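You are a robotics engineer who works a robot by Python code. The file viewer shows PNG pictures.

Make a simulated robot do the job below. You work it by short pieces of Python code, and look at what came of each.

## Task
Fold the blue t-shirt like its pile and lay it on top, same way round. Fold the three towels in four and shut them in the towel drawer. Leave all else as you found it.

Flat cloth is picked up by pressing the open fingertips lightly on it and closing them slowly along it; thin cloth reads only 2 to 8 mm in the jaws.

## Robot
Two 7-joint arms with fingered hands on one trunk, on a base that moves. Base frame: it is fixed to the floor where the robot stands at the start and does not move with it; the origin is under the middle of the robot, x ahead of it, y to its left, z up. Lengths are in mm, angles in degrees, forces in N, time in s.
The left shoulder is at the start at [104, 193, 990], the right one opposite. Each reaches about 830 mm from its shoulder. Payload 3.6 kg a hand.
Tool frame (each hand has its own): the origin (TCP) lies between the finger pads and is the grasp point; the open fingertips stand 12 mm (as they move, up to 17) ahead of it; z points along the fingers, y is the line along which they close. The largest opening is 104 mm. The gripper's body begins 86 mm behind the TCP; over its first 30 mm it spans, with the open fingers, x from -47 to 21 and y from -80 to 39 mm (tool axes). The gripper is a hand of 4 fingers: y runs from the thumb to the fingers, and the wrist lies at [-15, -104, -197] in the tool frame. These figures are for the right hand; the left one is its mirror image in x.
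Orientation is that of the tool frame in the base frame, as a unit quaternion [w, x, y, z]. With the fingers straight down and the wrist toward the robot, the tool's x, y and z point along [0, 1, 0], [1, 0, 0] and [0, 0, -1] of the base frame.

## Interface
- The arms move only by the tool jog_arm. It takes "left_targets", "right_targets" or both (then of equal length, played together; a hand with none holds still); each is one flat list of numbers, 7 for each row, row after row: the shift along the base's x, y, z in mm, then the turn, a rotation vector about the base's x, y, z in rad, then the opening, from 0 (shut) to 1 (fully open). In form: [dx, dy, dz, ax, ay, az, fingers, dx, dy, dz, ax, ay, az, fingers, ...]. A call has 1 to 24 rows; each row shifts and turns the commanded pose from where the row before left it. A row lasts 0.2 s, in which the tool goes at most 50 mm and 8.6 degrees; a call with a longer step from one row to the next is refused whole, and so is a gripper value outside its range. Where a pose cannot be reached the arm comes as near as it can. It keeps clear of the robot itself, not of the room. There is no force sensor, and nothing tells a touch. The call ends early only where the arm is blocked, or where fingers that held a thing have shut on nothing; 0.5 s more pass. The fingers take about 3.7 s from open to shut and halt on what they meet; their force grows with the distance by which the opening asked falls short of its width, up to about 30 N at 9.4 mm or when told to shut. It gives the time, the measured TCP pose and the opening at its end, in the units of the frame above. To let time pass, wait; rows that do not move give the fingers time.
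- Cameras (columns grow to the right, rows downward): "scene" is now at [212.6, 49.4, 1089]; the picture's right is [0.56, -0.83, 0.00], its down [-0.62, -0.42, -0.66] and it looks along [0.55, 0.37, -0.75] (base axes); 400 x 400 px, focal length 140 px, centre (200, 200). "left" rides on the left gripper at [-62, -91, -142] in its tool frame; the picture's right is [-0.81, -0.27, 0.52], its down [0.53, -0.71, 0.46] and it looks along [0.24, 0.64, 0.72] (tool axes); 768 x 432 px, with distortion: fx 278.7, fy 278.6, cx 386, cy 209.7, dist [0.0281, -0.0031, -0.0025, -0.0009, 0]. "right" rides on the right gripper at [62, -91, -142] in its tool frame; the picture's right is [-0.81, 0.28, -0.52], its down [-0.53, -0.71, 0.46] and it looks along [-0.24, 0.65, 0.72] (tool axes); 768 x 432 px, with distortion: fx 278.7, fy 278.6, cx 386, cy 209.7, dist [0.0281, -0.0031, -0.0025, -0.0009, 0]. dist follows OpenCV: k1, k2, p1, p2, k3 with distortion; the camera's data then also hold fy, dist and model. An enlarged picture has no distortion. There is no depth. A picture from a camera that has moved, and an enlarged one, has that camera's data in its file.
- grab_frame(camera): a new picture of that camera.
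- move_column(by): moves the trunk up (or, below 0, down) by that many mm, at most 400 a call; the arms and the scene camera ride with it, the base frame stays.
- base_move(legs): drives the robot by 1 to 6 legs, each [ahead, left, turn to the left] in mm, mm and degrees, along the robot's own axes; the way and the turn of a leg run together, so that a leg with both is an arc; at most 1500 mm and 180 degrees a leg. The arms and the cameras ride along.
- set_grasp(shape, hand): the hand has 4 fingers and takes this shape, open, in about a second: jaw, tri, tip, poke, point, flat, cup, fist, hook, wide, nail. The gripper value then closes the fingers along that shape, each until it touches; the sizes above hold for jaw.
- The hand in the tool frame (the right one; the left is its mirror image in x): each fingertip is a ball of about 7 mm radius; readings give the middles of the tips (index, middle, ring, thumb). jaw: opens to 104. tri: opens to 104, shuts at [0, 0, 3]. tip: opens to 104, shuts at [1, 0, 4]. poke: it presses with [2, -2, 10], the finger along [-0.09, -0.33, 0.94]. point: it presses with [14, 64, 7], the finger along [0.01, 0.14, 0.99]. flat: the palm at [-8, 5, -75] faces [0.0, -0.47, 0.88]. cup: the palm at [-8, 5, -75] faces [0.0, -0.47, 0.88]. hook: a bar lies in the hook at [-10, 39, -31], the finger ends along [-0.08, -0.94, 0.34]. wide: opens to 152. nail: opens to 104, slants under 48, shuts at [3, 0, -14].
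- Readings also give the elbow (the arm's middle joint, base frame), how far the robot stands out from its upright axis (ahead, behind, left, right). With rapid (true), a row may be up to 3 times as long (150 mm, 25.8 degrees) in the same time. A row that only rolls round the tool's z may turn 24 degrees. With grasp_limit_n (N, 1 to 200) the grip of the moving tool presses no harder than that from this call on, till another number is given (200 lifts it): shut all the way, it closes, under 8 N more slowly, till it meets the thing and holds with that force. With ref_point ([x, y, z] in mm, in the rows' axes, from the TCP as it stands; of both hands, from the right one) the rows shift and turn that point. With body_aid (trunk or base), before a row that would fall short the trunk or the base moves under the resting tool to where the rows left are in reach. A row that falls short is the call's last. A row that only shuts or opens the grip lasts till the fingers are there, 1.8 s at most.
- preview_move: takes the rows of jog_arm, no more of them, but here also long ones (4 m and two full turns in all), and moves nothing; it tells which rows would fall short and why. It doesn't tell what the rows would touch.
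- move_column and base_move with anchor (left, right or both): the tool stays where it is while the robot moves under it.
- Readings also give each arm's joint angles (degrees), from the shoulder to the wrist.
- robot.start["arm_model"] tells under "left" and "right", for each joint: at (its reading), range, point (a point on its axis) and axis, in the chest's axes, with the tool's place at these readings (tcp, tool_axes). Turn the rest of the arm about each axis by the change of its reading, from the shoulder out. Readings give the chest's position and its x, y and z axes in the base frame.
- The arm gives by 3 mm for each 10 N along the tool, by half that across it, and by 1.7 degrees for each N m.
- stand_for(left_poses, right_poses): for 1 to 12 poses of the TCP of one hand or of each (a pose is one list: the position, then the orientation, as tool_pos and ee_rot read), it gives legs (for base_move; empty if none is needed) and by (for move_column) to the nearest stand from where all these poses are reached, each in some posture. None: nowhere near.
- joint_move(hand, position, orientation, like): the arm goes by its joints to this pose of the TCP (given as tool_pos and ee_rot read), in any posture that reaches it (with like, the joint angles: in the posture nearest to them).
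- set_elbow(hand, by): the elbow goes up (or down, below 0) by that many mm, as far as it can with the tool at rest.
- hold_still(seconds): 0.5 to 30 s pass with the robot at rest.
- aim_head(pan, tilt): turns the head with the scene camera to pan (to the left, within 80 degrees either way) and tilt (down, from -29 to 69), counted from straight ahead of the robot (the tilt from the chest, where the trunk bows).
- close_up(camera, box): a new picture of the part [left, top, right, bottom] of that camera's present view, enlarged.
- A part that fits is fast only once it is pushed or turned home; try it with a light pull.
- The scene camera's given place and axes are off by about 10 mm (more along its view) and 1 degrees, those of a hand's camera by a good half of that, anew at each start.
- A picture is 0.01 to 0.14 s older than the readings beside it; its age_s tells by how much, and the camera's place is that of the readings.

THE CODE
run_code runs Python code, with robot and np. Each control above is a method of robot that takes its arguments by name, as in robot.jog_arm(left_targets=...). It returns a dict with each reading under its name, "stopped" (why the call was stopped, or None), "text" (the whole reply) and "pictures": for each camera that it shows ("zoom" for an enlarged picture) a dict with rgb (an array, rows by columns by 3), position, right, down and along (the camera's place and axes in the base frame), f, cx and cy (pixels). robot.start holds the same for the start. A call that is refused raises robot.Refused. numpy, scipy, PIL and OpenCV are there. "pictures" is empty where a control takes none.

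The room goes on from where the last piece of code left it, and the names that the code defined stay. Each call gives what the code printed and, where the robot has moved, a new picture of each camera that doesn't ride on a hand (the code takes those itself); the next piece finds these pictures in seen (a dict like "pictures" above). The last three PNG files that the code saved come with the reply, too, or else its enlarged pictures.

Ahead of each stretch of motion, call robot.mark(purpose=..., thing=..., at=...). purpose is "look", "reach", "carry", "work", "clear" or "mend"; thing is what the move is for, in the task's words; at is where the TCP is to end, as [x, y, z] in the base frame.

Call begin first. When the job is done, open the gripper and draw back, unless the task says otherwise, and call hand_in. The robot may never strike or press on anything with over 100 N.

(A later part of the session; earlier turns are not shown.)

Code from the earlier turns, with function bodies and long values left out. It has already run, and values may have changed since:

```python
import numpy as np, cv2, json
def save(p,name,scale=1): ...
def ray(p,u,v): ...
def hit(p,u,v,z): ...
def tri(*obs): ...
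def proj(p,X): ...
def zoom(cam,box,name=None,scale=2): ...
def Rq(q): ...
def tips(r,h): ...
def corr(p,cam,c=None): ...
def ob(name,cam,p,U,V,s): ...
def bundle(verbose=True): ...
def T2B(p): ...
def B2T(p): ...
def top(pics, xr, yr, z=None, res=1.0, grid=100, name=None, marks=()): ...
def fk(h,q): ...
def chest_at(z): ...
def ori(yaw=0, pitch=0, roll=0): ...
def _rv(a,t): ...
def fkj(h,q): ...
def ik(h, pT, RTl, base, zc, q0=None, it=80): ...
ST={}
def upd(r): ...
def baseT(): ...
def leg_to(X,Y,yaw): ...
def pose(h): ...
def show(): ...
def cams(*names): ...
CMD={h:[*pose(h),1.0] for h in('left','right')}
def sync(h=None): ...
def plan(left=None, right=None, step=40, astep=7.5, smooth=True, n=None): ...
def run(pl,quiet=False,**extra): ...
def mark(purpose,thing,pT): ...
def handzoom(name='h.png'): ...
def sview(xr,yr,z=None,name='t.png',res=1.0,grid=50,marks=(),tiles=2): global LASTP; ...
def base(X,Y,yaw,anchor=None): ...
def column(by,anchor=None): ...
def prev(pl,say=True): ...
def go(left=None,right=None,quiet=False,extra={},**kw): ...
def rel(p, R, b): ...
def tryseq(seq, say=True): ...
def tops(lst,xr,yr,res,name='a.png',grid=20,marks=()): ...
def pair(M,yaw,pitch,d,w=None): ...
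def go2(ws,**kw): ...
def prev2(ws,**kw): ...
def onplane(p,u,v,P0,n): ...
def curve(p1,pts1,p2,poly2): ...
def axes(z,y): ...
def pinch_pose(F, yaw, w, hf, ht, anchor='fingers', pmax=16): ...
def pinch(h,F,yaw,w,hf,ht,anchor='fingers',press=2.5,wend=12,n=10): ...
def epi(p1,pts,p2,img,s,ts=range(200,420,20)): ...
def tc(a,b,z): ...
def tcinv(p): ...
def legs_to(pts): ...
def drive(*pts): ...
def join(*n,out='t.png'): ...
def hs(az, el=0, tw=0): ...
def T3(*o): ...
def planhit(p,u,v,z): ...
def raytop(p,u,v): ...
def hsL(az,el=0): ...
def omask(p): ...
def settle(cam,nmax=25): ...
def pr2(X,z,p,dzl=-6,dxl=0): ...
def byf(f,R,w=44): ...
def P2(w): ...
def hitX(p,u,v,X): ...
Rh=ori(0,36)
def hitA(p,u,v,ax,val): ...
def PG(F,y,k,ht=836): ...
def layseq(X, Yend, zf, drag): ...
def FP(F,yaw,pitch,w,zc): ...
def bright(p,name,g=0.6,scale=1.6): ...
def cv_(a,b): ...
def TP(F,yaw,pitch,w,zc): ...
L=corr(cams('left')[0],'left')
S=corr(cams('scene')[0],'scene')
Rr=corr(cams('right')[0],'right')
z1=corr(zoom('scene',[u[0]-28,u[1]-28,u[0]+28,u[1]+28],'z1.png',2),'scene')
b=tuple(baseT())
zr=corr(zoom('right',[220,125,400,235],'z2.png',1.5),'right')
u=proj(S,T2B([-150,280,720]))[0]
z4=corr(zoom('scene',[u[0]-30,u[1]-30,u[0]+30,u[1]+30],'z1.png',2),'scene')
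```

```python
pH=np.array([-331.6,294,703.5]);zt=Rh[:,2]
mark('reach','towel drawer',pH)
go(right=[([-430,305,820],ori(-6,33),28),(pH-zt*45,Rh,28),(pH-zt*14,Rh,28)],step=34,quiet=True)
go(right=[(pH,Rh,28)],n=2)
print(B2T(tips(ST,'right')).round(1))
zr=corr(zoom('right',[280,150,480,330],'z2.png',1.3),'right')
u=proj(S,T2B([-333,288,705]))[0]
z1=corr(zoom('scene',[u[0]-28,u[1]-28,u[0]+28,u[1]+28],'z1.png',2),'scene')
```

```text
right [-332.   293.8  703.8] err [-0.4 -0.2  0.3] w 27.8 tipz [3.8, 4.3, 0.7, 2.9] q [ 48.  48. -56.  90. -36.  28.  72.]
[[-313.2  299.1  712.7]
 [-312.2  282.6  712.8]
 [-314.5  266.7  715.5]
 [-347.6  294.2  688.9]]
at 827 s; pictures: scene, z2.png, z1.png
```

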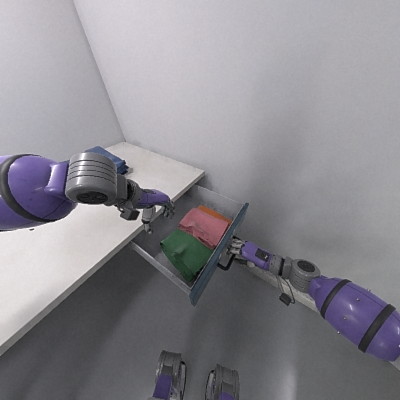

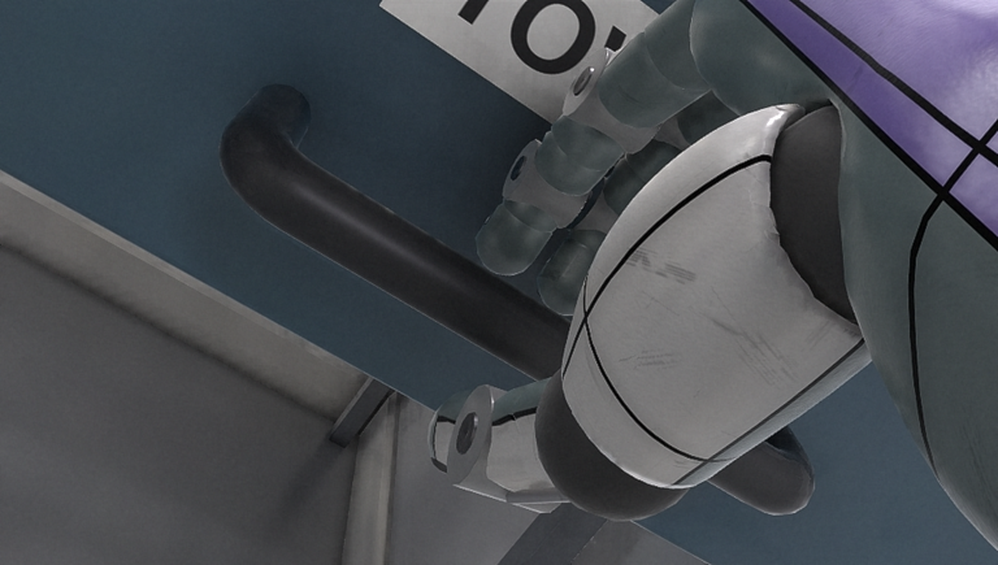

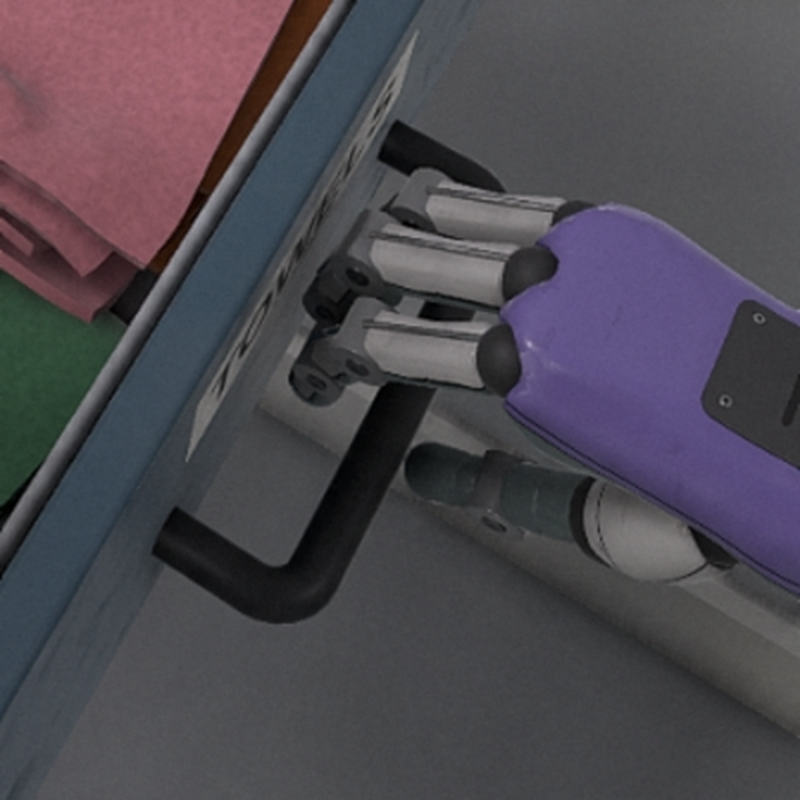

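```python
mark('work','towel drawer',[-30,294,703])
go(right=[(None,None,0)],n=4)
print(B2T(tips(ST,'right')).round(1))
sync();pc=CMD['right'][0].copy();CMD['right'][2]=0.;print(pc)
Rg_=CMD['right'][1].copy()
go(right=[(pc+[8,0,0],None,0),(pc+[40,0,0],None,0)],n=4)
zr=corr(zoom('right',[280,150,480,330],'z2.png',1.3),'right')
```

```text
right [-332.4  294.3  702.5] err [-0.8  0.3 -1. ] w 13.0 tipz [3.0, 3.3, -0.2, 1.2] q [ 48.  48. -56.  89. -36.  28.  71.]
[[-320.5  297.2  707.4]
 [-320.6  283.9  706.9]
 [-321.2  267.7  710.7]
 [-338.5  294.5  696.6]]
[-332.42135081  294.30539499  702.5       ]
right [-293.3  294.4  701.5] err [-0.9  0.1 -1. ] w 12.0 tipz [2.1, 1.9, -0.2, 1.2] q [ 53.  43. -60.  88. -38.  25.  75.]
at 831 s; pictures: scene, z2.png
```

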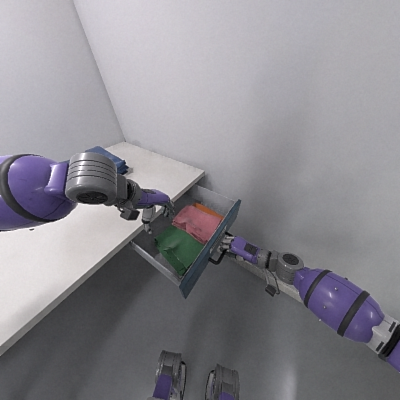

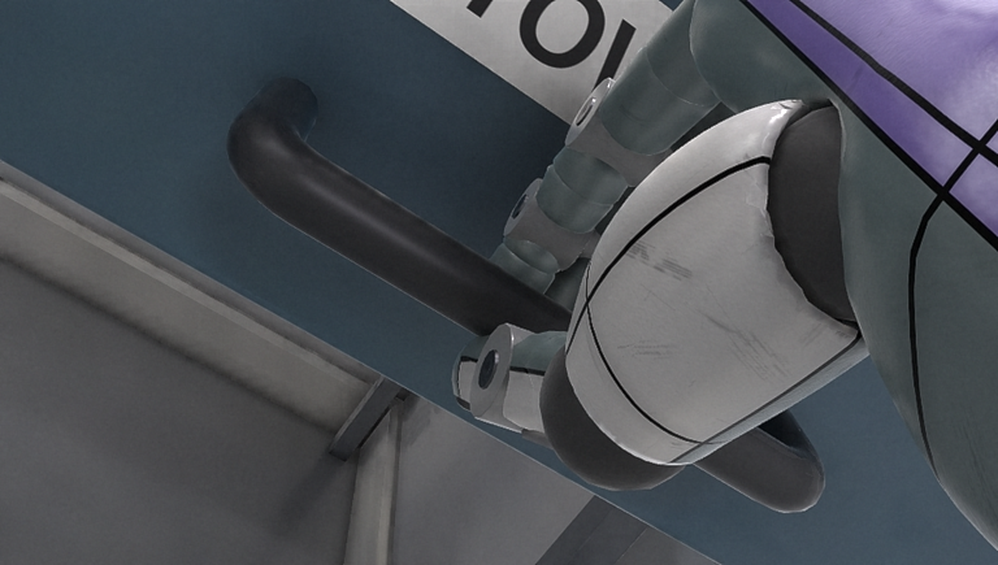

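```python
pc=CMD['right'][0].copy()
xs=[8,26,50,76,102,128,154,180,204,224,236,241]
go(right=[(pc+[x,0,0],None,0) for x in xs],step=22)
zr=corr(cams('right')[0],'right');save(zr,'z2.png',1.6)
L=corr(cams('left')[0],'left');save(L,'z1.png',1.6)
print(B2T(tips(ST,'right')).round(1))
```

```text
right [-52.7 295.2 697. ] err [-1.2  0.9 -5.5] w 10.2 tipz [2.0, 2.5, -0.6, 0.0] q [ 71.   3. -69.  47. -41.  22.  76.]
[[-46.  300.  699.4]
 [-45.1 284.5 699.3]
 [-44.  266.7 703.8]
 [-57.6 296.8 693.4]]
at 833 s; pictures: scene, z2.png, z1.png
```

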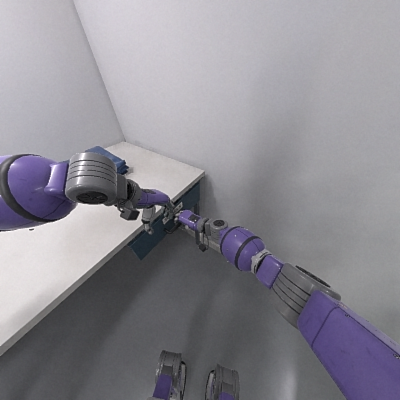

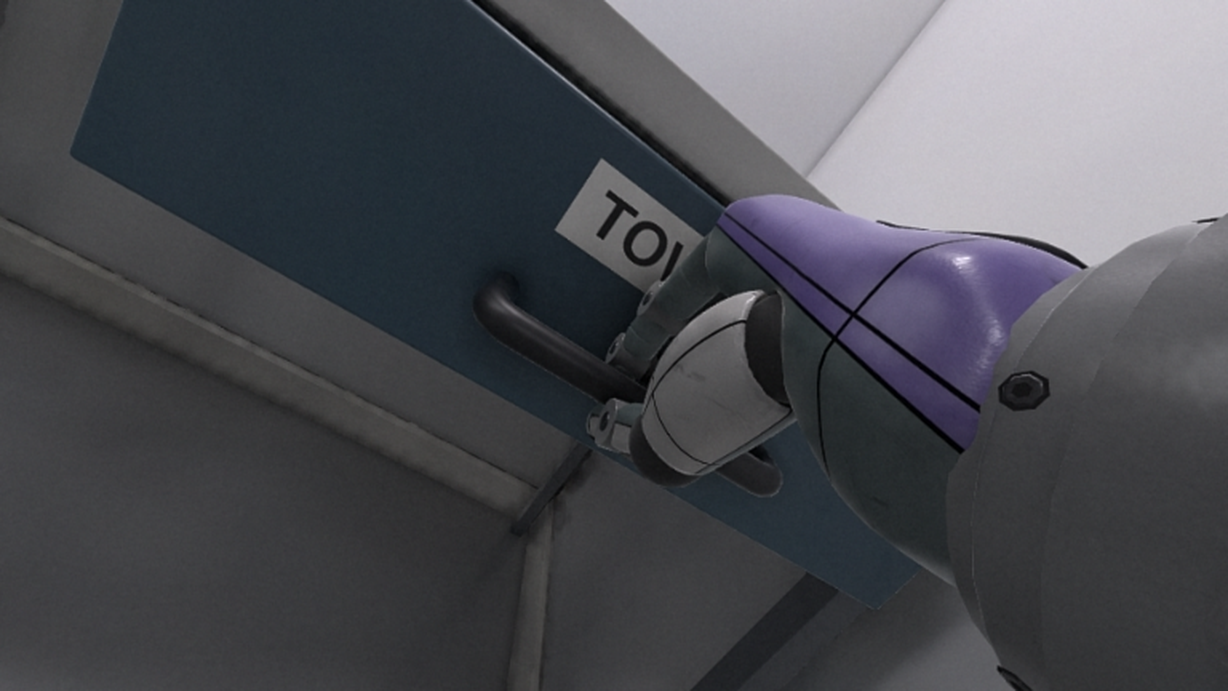

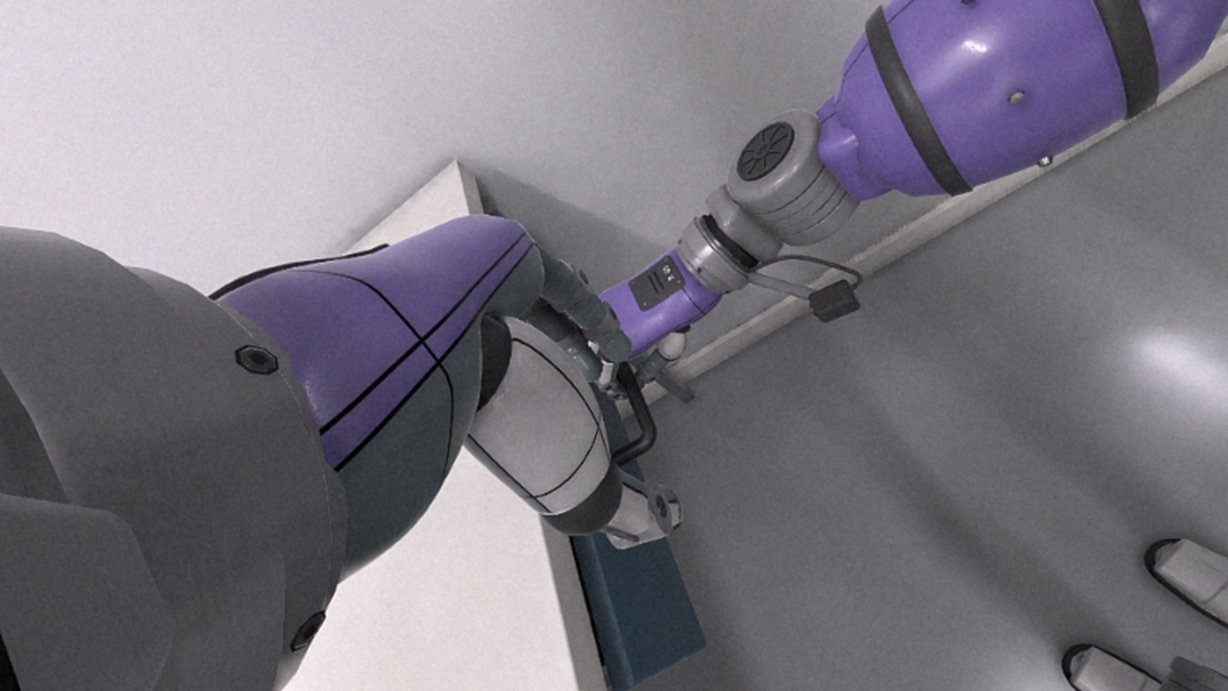

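```python
def face():
    zr=corr(cams('right')[0],'right');return zr
print(hitA(zr,505/1.6,283/1.6,1,355),hitA(zr,71/1.6,152/1.6,1,505))
pc=CMD['right'][0].copy();pc[2]=698.5
go(right=[(pc+[8,0,0],None,0),(pc+[16,0,0],None,0),(pc+[20,0,0],None,0)],n=6)
print(B2T(tips(ST,'right')).round(1))
zr=corr(cams('right')[0],'right');save(zr,'z2.png',1.6)
```

```text
[-98. 355. 730.] [-16. 505. 660.]
right [-33.  294.7 694.1] err [-1.5  0.4 -4.4] w 4.8 tipz [1.5, 2.0, -0.9, 0.3] q [ 72.  -3. -66.  38. -40.  25.  72.]
[[-27.2 299.6 696.5]
 [-28.  283.8 695.2]
 [-26.3 268.  700. ]
 [-35.9 295.5 691.6]]
at 835 s; pictures: scene, z2.png
```

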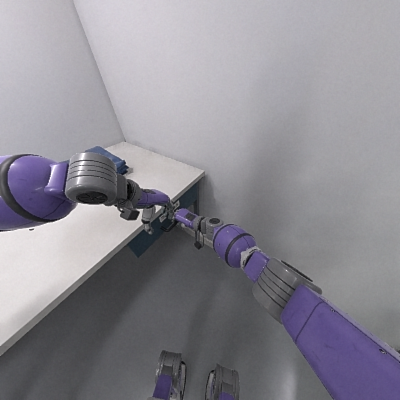

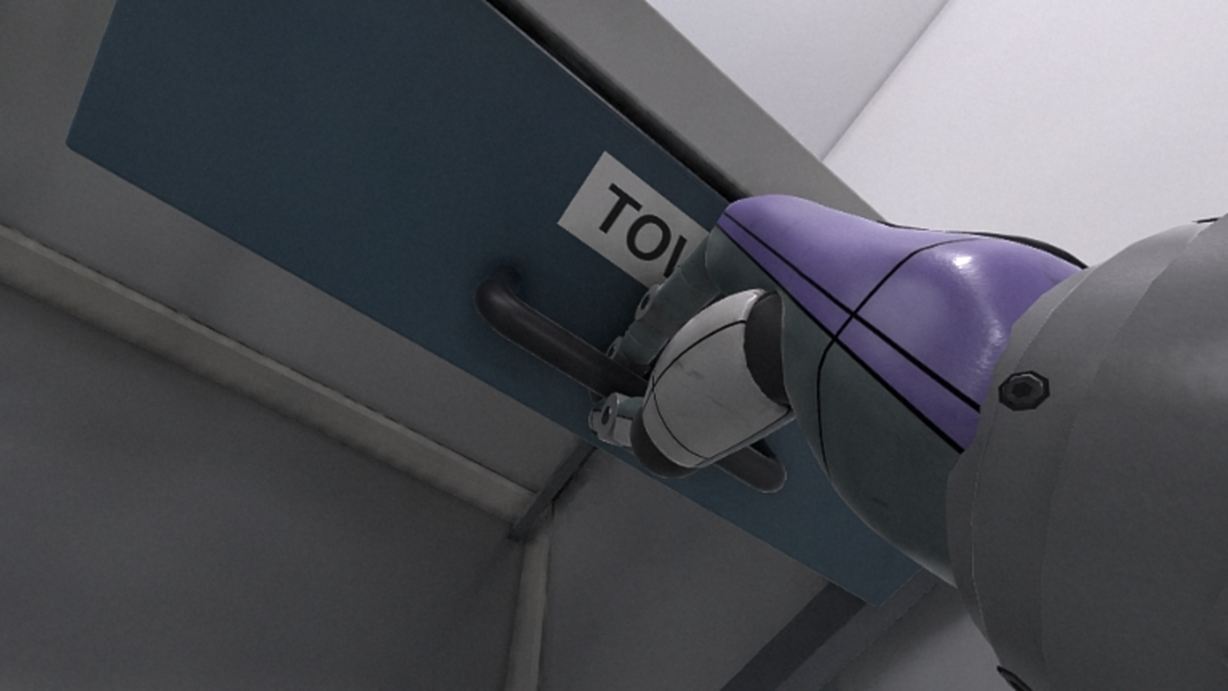

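```python
print(hitA(zr,67/1.6,144/1.6,1,505),hitA(zr,67/1.6,144/1.6,2,660))
pc=CMD['right'][0].copy();pc[2]=696.5
go(right=[(pc+[7,0,0],None,0)],n=3)
print(B2T(tips(ST,'right')).round(1))
zr=corr(cams('right')[0],'right');save(zr,'z2.png',1.6)
```

```text
[  3. 505. 660.] [  3. 505. 660.]
right [-26.5 294.3 692.6] err [-2.1  0.  -3.9] w 4.0 tipz [1.5, 0.7, -0.9, -0.1] q [ 74.  -5. -70.  34. -31.  25.  66.]
[[-20.7 299.2 695. ]
 [-22.4 284.1 694.7]
 [-19.9 267.6 698.5]
 [-28.9 294.7 691. ]]
at 836 s; pictures: scene, z2.png
```

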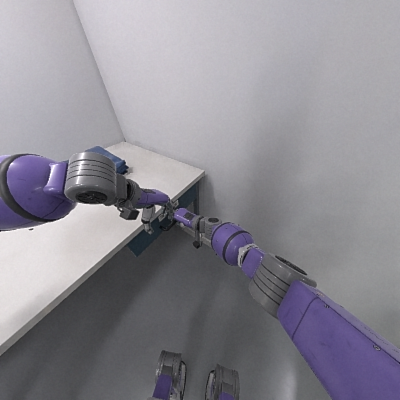

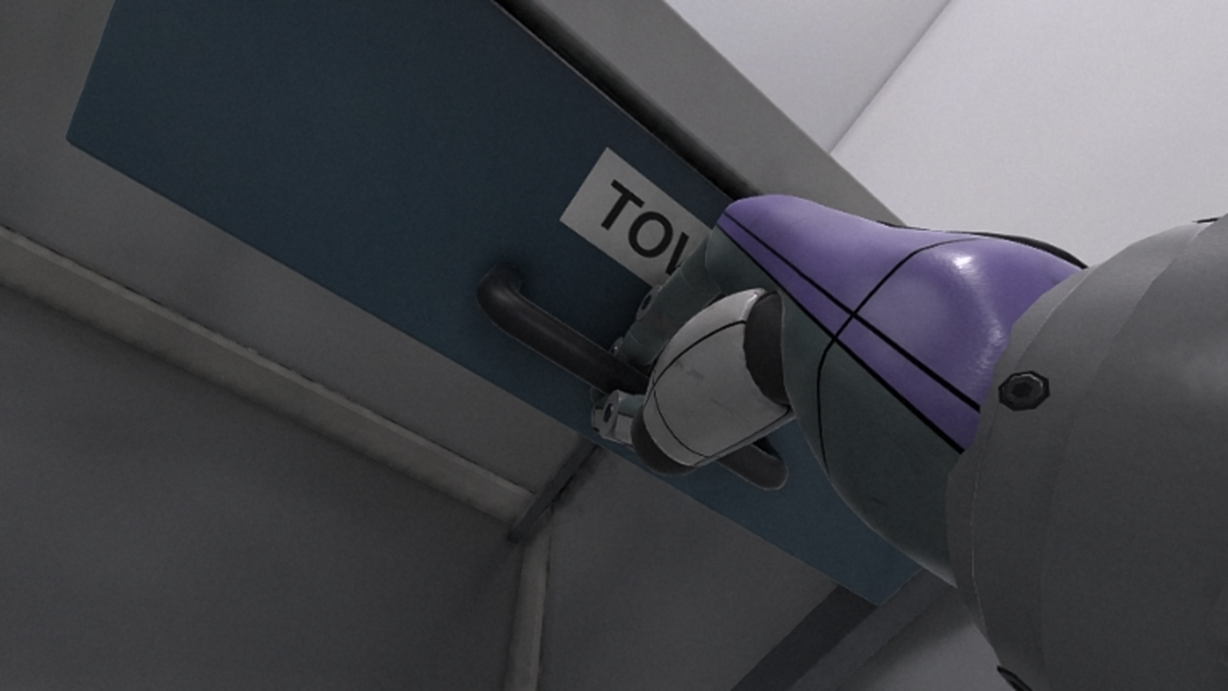

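```python
print(hitA(zr,66.5/1.6,138/1.6,1,505))
za=corr(zoom('right',[330,80,400,150]),'right')
sa=corr(zoom('scene',[120,205,200,270]),'scene')
pc=CMD['right'][0].copy()
go(right=[(pc+[3.5,0,-1],None,0)],n=2)
zb=corr(zoom('right',[330,80,400,150]),'right')
sb=corr(zoom('scene',[120,205,200,270]),'scene')
def rect(p,X,yr,zr_,res=0.25):
    ys=np.arange(yr[1],yr[0],-res);zs_=np.arange(zr_[1],zr_[0],-res);Y,Z=np.meshgrid(ys,zs_)
    uv=(proj(p,T2B(np.stack([np.full(Y.size,X),Y.ravel(),Z.ravel()],1)))-0.5).astype(np.float32)
    return cv2.remap(p['rgb'],uv[:,0].reshape(Y.shape),uv[:,1].reshape(Y.shape),cv2.INTER_CUBIC)
# drawer's lower left corner as the fixed head camera sees it
A,B=[rect(p,4,(440,530),(640,720)) for p in (sa,sb)]
save(np.hstack([A,B]),'z1.png',1.5)
print(cv2.phaseCorrelate(A.mean(2).astype(np.float32),B.mean(2).astype(np.float32)))
A,B=[rect(p,4,(300,360),(725,775)) for p in (za,zb)]
save(np.hstack([A,B]),'z2.png',2)
print(cv2.phaseCorrelate(A.mean(2).astype(np.float32),B.mean(2).astype(np.float32)))
```

```text
[ 10. 505. 660.]
right [-25.  293.6 692.1] err [-4.  -0.7 -3.4] w 1.5 tipz [3.2, 0.9, -2.6, 0.8] q [ 74.  -6. -69.  32. -31.  26.  66.]
((0.12882261809596685, 0.021502020221760176), 0.2597327227062649)
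((-0.9709025863995322, -0.6105283601007585), 0.733747961362203)
at 837 s; pictures: scene, z1.png, z2.png
```

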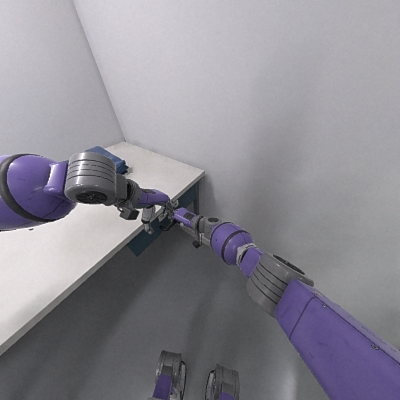

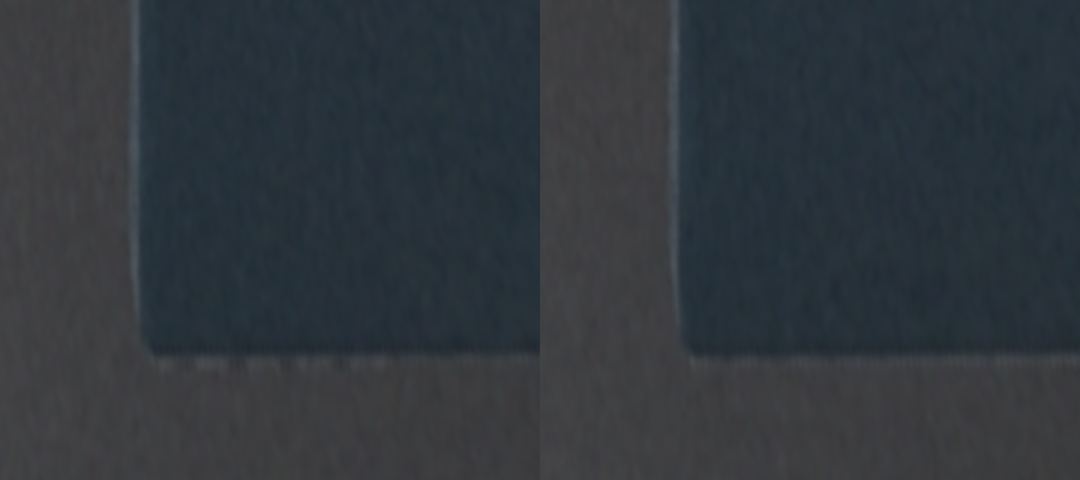

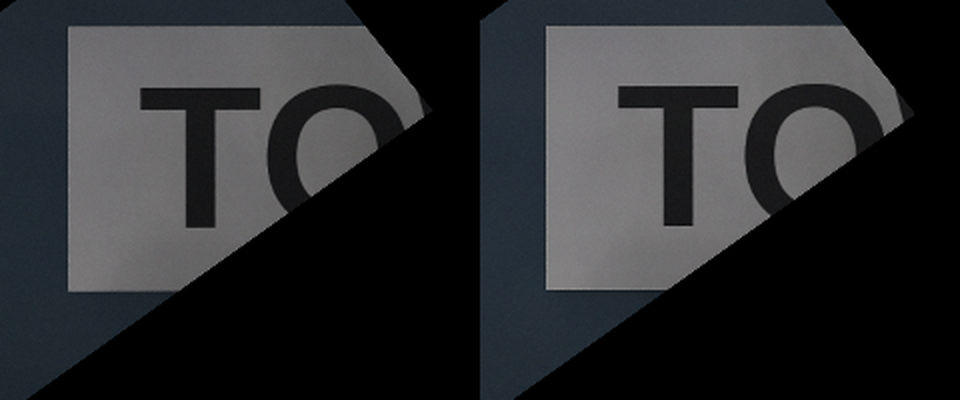

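```python
pm=pose('right')[0].copy();print(pm)
Rr_=CMD['right'][1].copy();zt=Rr_[:,2];yt=Rr_[:,1]
mark('clear','towel drawer',[-230,300,810])
p1=pm+yt*1.0-zt*2
go(right=[(pm+[0.5,0,1],None,14),(p1,None,27)],n=6,smooth=False)
go(right=[(p1-zt*22+yt*1.0,None,28),(p1-zt*50,None,30)],n=4)
sc=corr(zoom('scene',[120,205,200,270]),'scene')
A,B=[rect(p,4,(440,530),(640,720)) for p in (sb,sc)]
save(np.hstack([A,B]),'z1.png',1.5)
print(cv2.phaseCorrelate(A.mean(2).astype(np.float32),B.mean(2).astype(np.float32)))
save(cams('right')[0],'z2.png',1.5)
```

```text
[-24.96502135 293.62313892 692.1       ]
right [-25.4 294.1 695. ] err [-0.1  0.4  0.7] w 27.0 tipz [3.6, 2.5, -0.5, 2.8] q [ 75.  -4. -73.  33. -25.  25.  64.]
right [-54.2 293.8 735.9] err [0.3 0.3 1. ] w 29.0 tipz [3.7, 4.3, 0.0, 2.8] q [ 80.  10. -84.  59. -20.  12.  71.]
((0.4677010640253627, 0.004041006030178096), 0.2723881001604928)
at 841 s; pictures: scene, z1.png, z2.png
```

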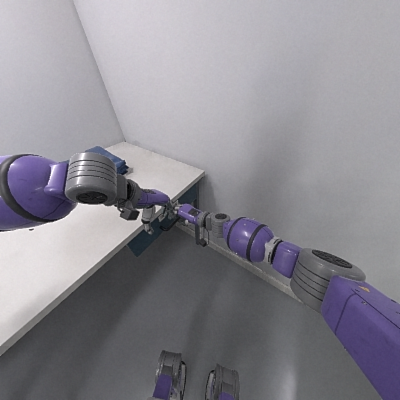

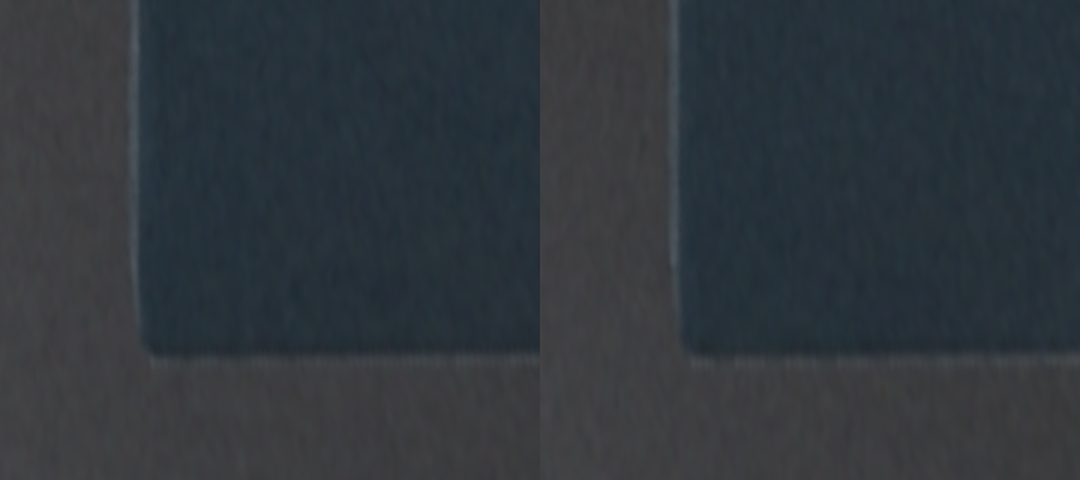

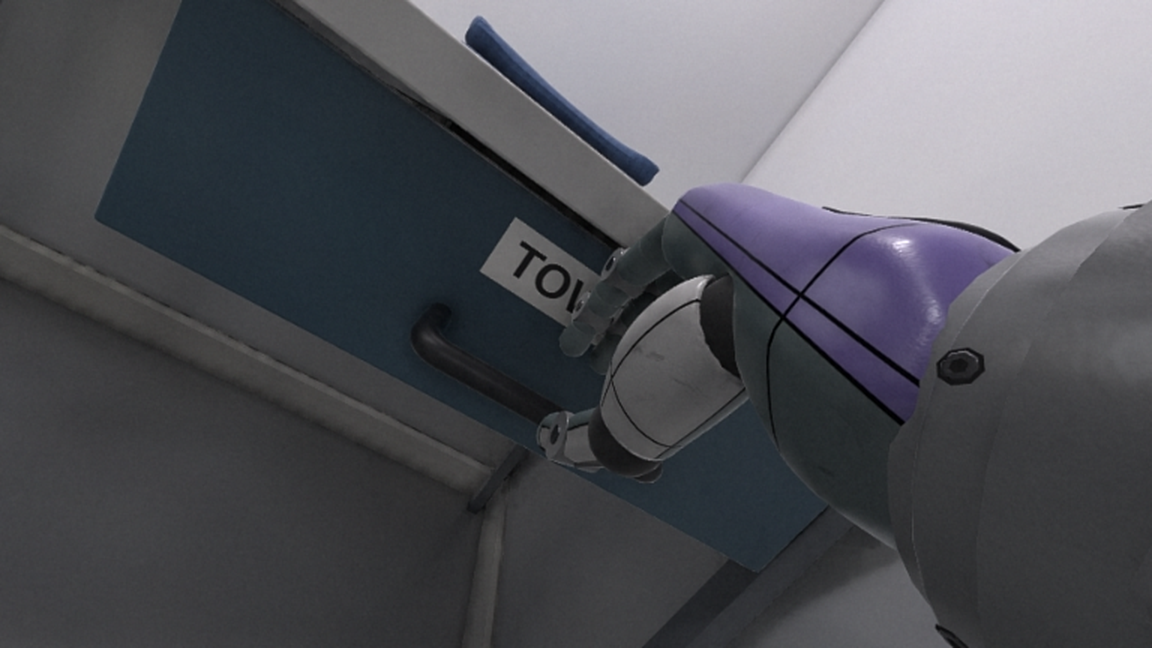

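```python
mark('clear','towel drawer',[-340,310,900])
pl_=CMD['left'][0].copy()
go(right=[([-150,298,790],ori(-2,34),55),([-340,310,900],ori(-8,30),90)],left=[(pl_+[-10,0,-2],None,72),(pl_+[-35,-5,-10],None,90)],step=40)
S=corr(cams('scene')[0],'scene');Rr=corr(cams('right')[0],'right')
save(S,'s.png',2)
u=proj(Rr,T2B([480,380,870]))[0];print(u)
zoom('right',[max(0,u[0]-90),max(0,u[1]-50),u[0]+90,max(0,u[1]-50)+101],'z1.png',1.5)
u=proj(S,T2B([480,380,880]))[0];print(u)
zoom('scene',[u[0]-55,u[1]-55,u[0]+55,u[1]+55],'z2.png',2);show()
```

```text
left [-150.5  415.5  890.4] err [0.1 1.  0.9] w 88.5 tipz [4.1, 3.3, -0.2, 2.9] q [ 92.  60. -71. 138.  53. -77.  53.]
right [-339.7  310.3  901.2] err [0.3 0.3 1.2] w 91.5 tipz [4.0, 4.0, 0.1, 3.4] q [ 119.   71. -118.  131.   -0.   -6.   72.]
[326.5777332   92.28382723]
[ 83.03913625 165.7205642 ]
left [-150.5  415.5  890.4] y [ 0.   -0.99 -0.1 ] z [-0.    0.1  -0.99] w 88.5 q [ 92.  60. -71. 138.  53. -77.  53.] el [  69.  702. 1073.]
right [-339.7  310.3  901.2] y [ 0.86 -0.12  0.5 ] z [ 0.5  -0.07 -0.87] w 91.5 q [ 119.   71. -118.  131.   -0.   -6.   72.] el [-794.  358. 1131.]
base [-436.8  736.1  -66.2] chest z 1157.0 t 843.4
at 843 s; pictures: scene, s.png, z1.png, z2.png
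```

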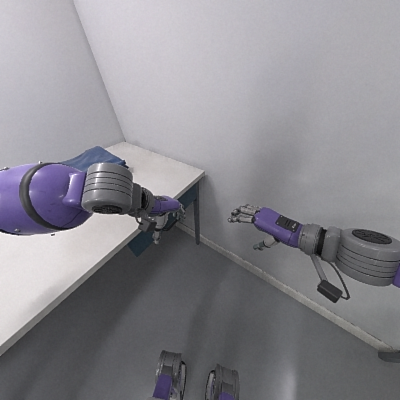

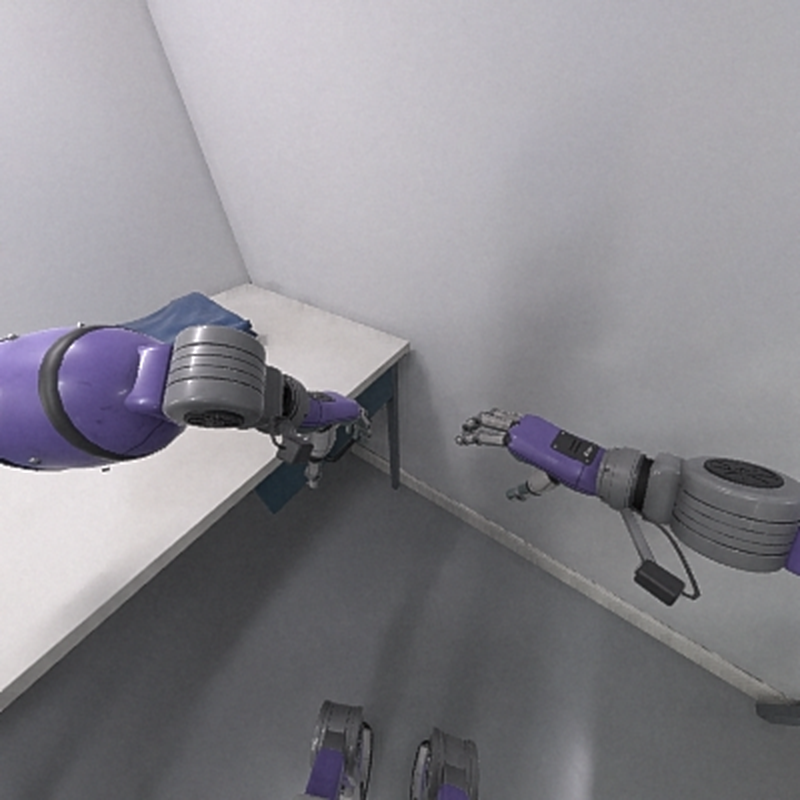

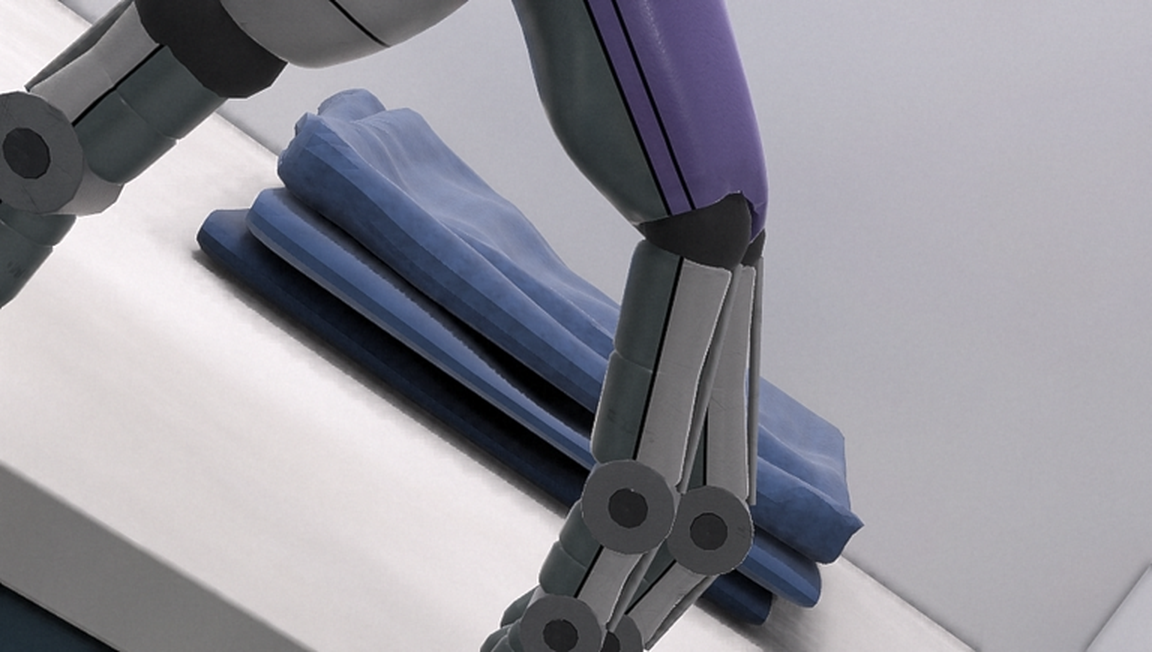

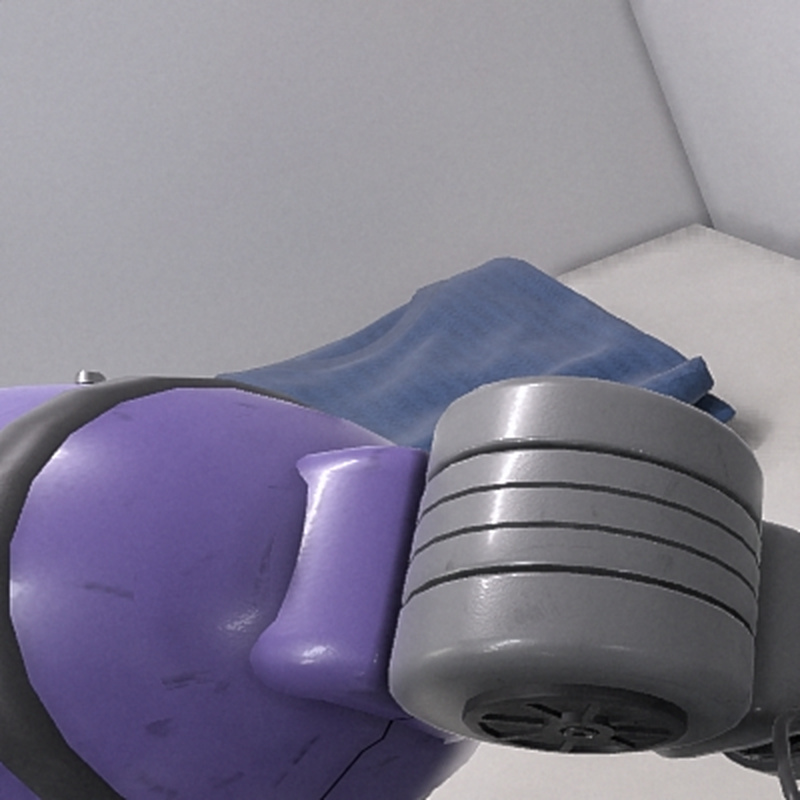

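```python
save(Rr,'z1.png',1.6)
L=corr(cams('left')[0],'left');save(L,'z2.png',1.6)
```

```text
at 843 s; pictures: z1.png, z2.png
```

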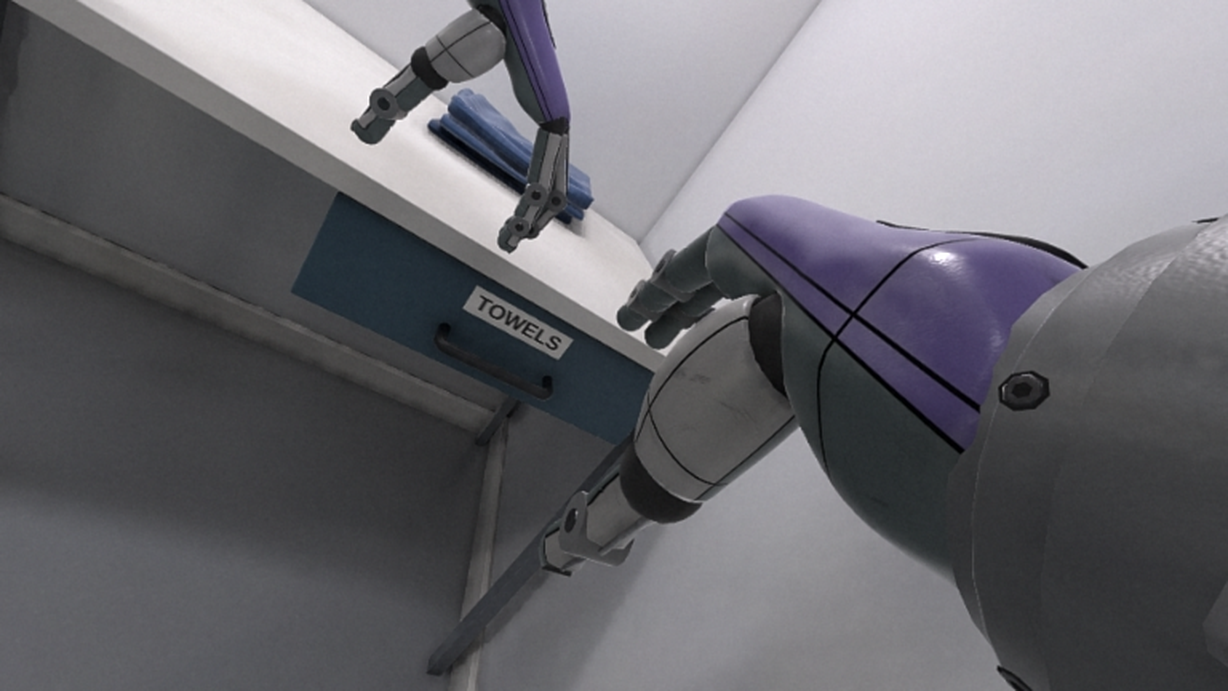

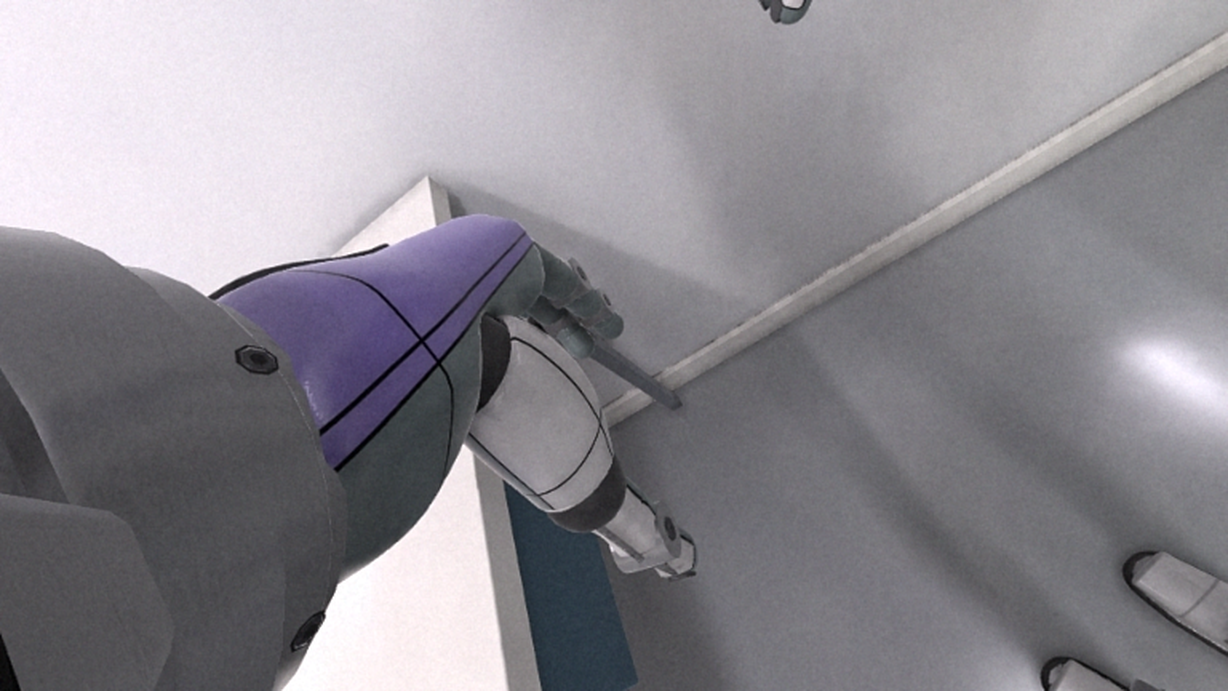

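Request:
hand_in()

```text
Handed in.
```

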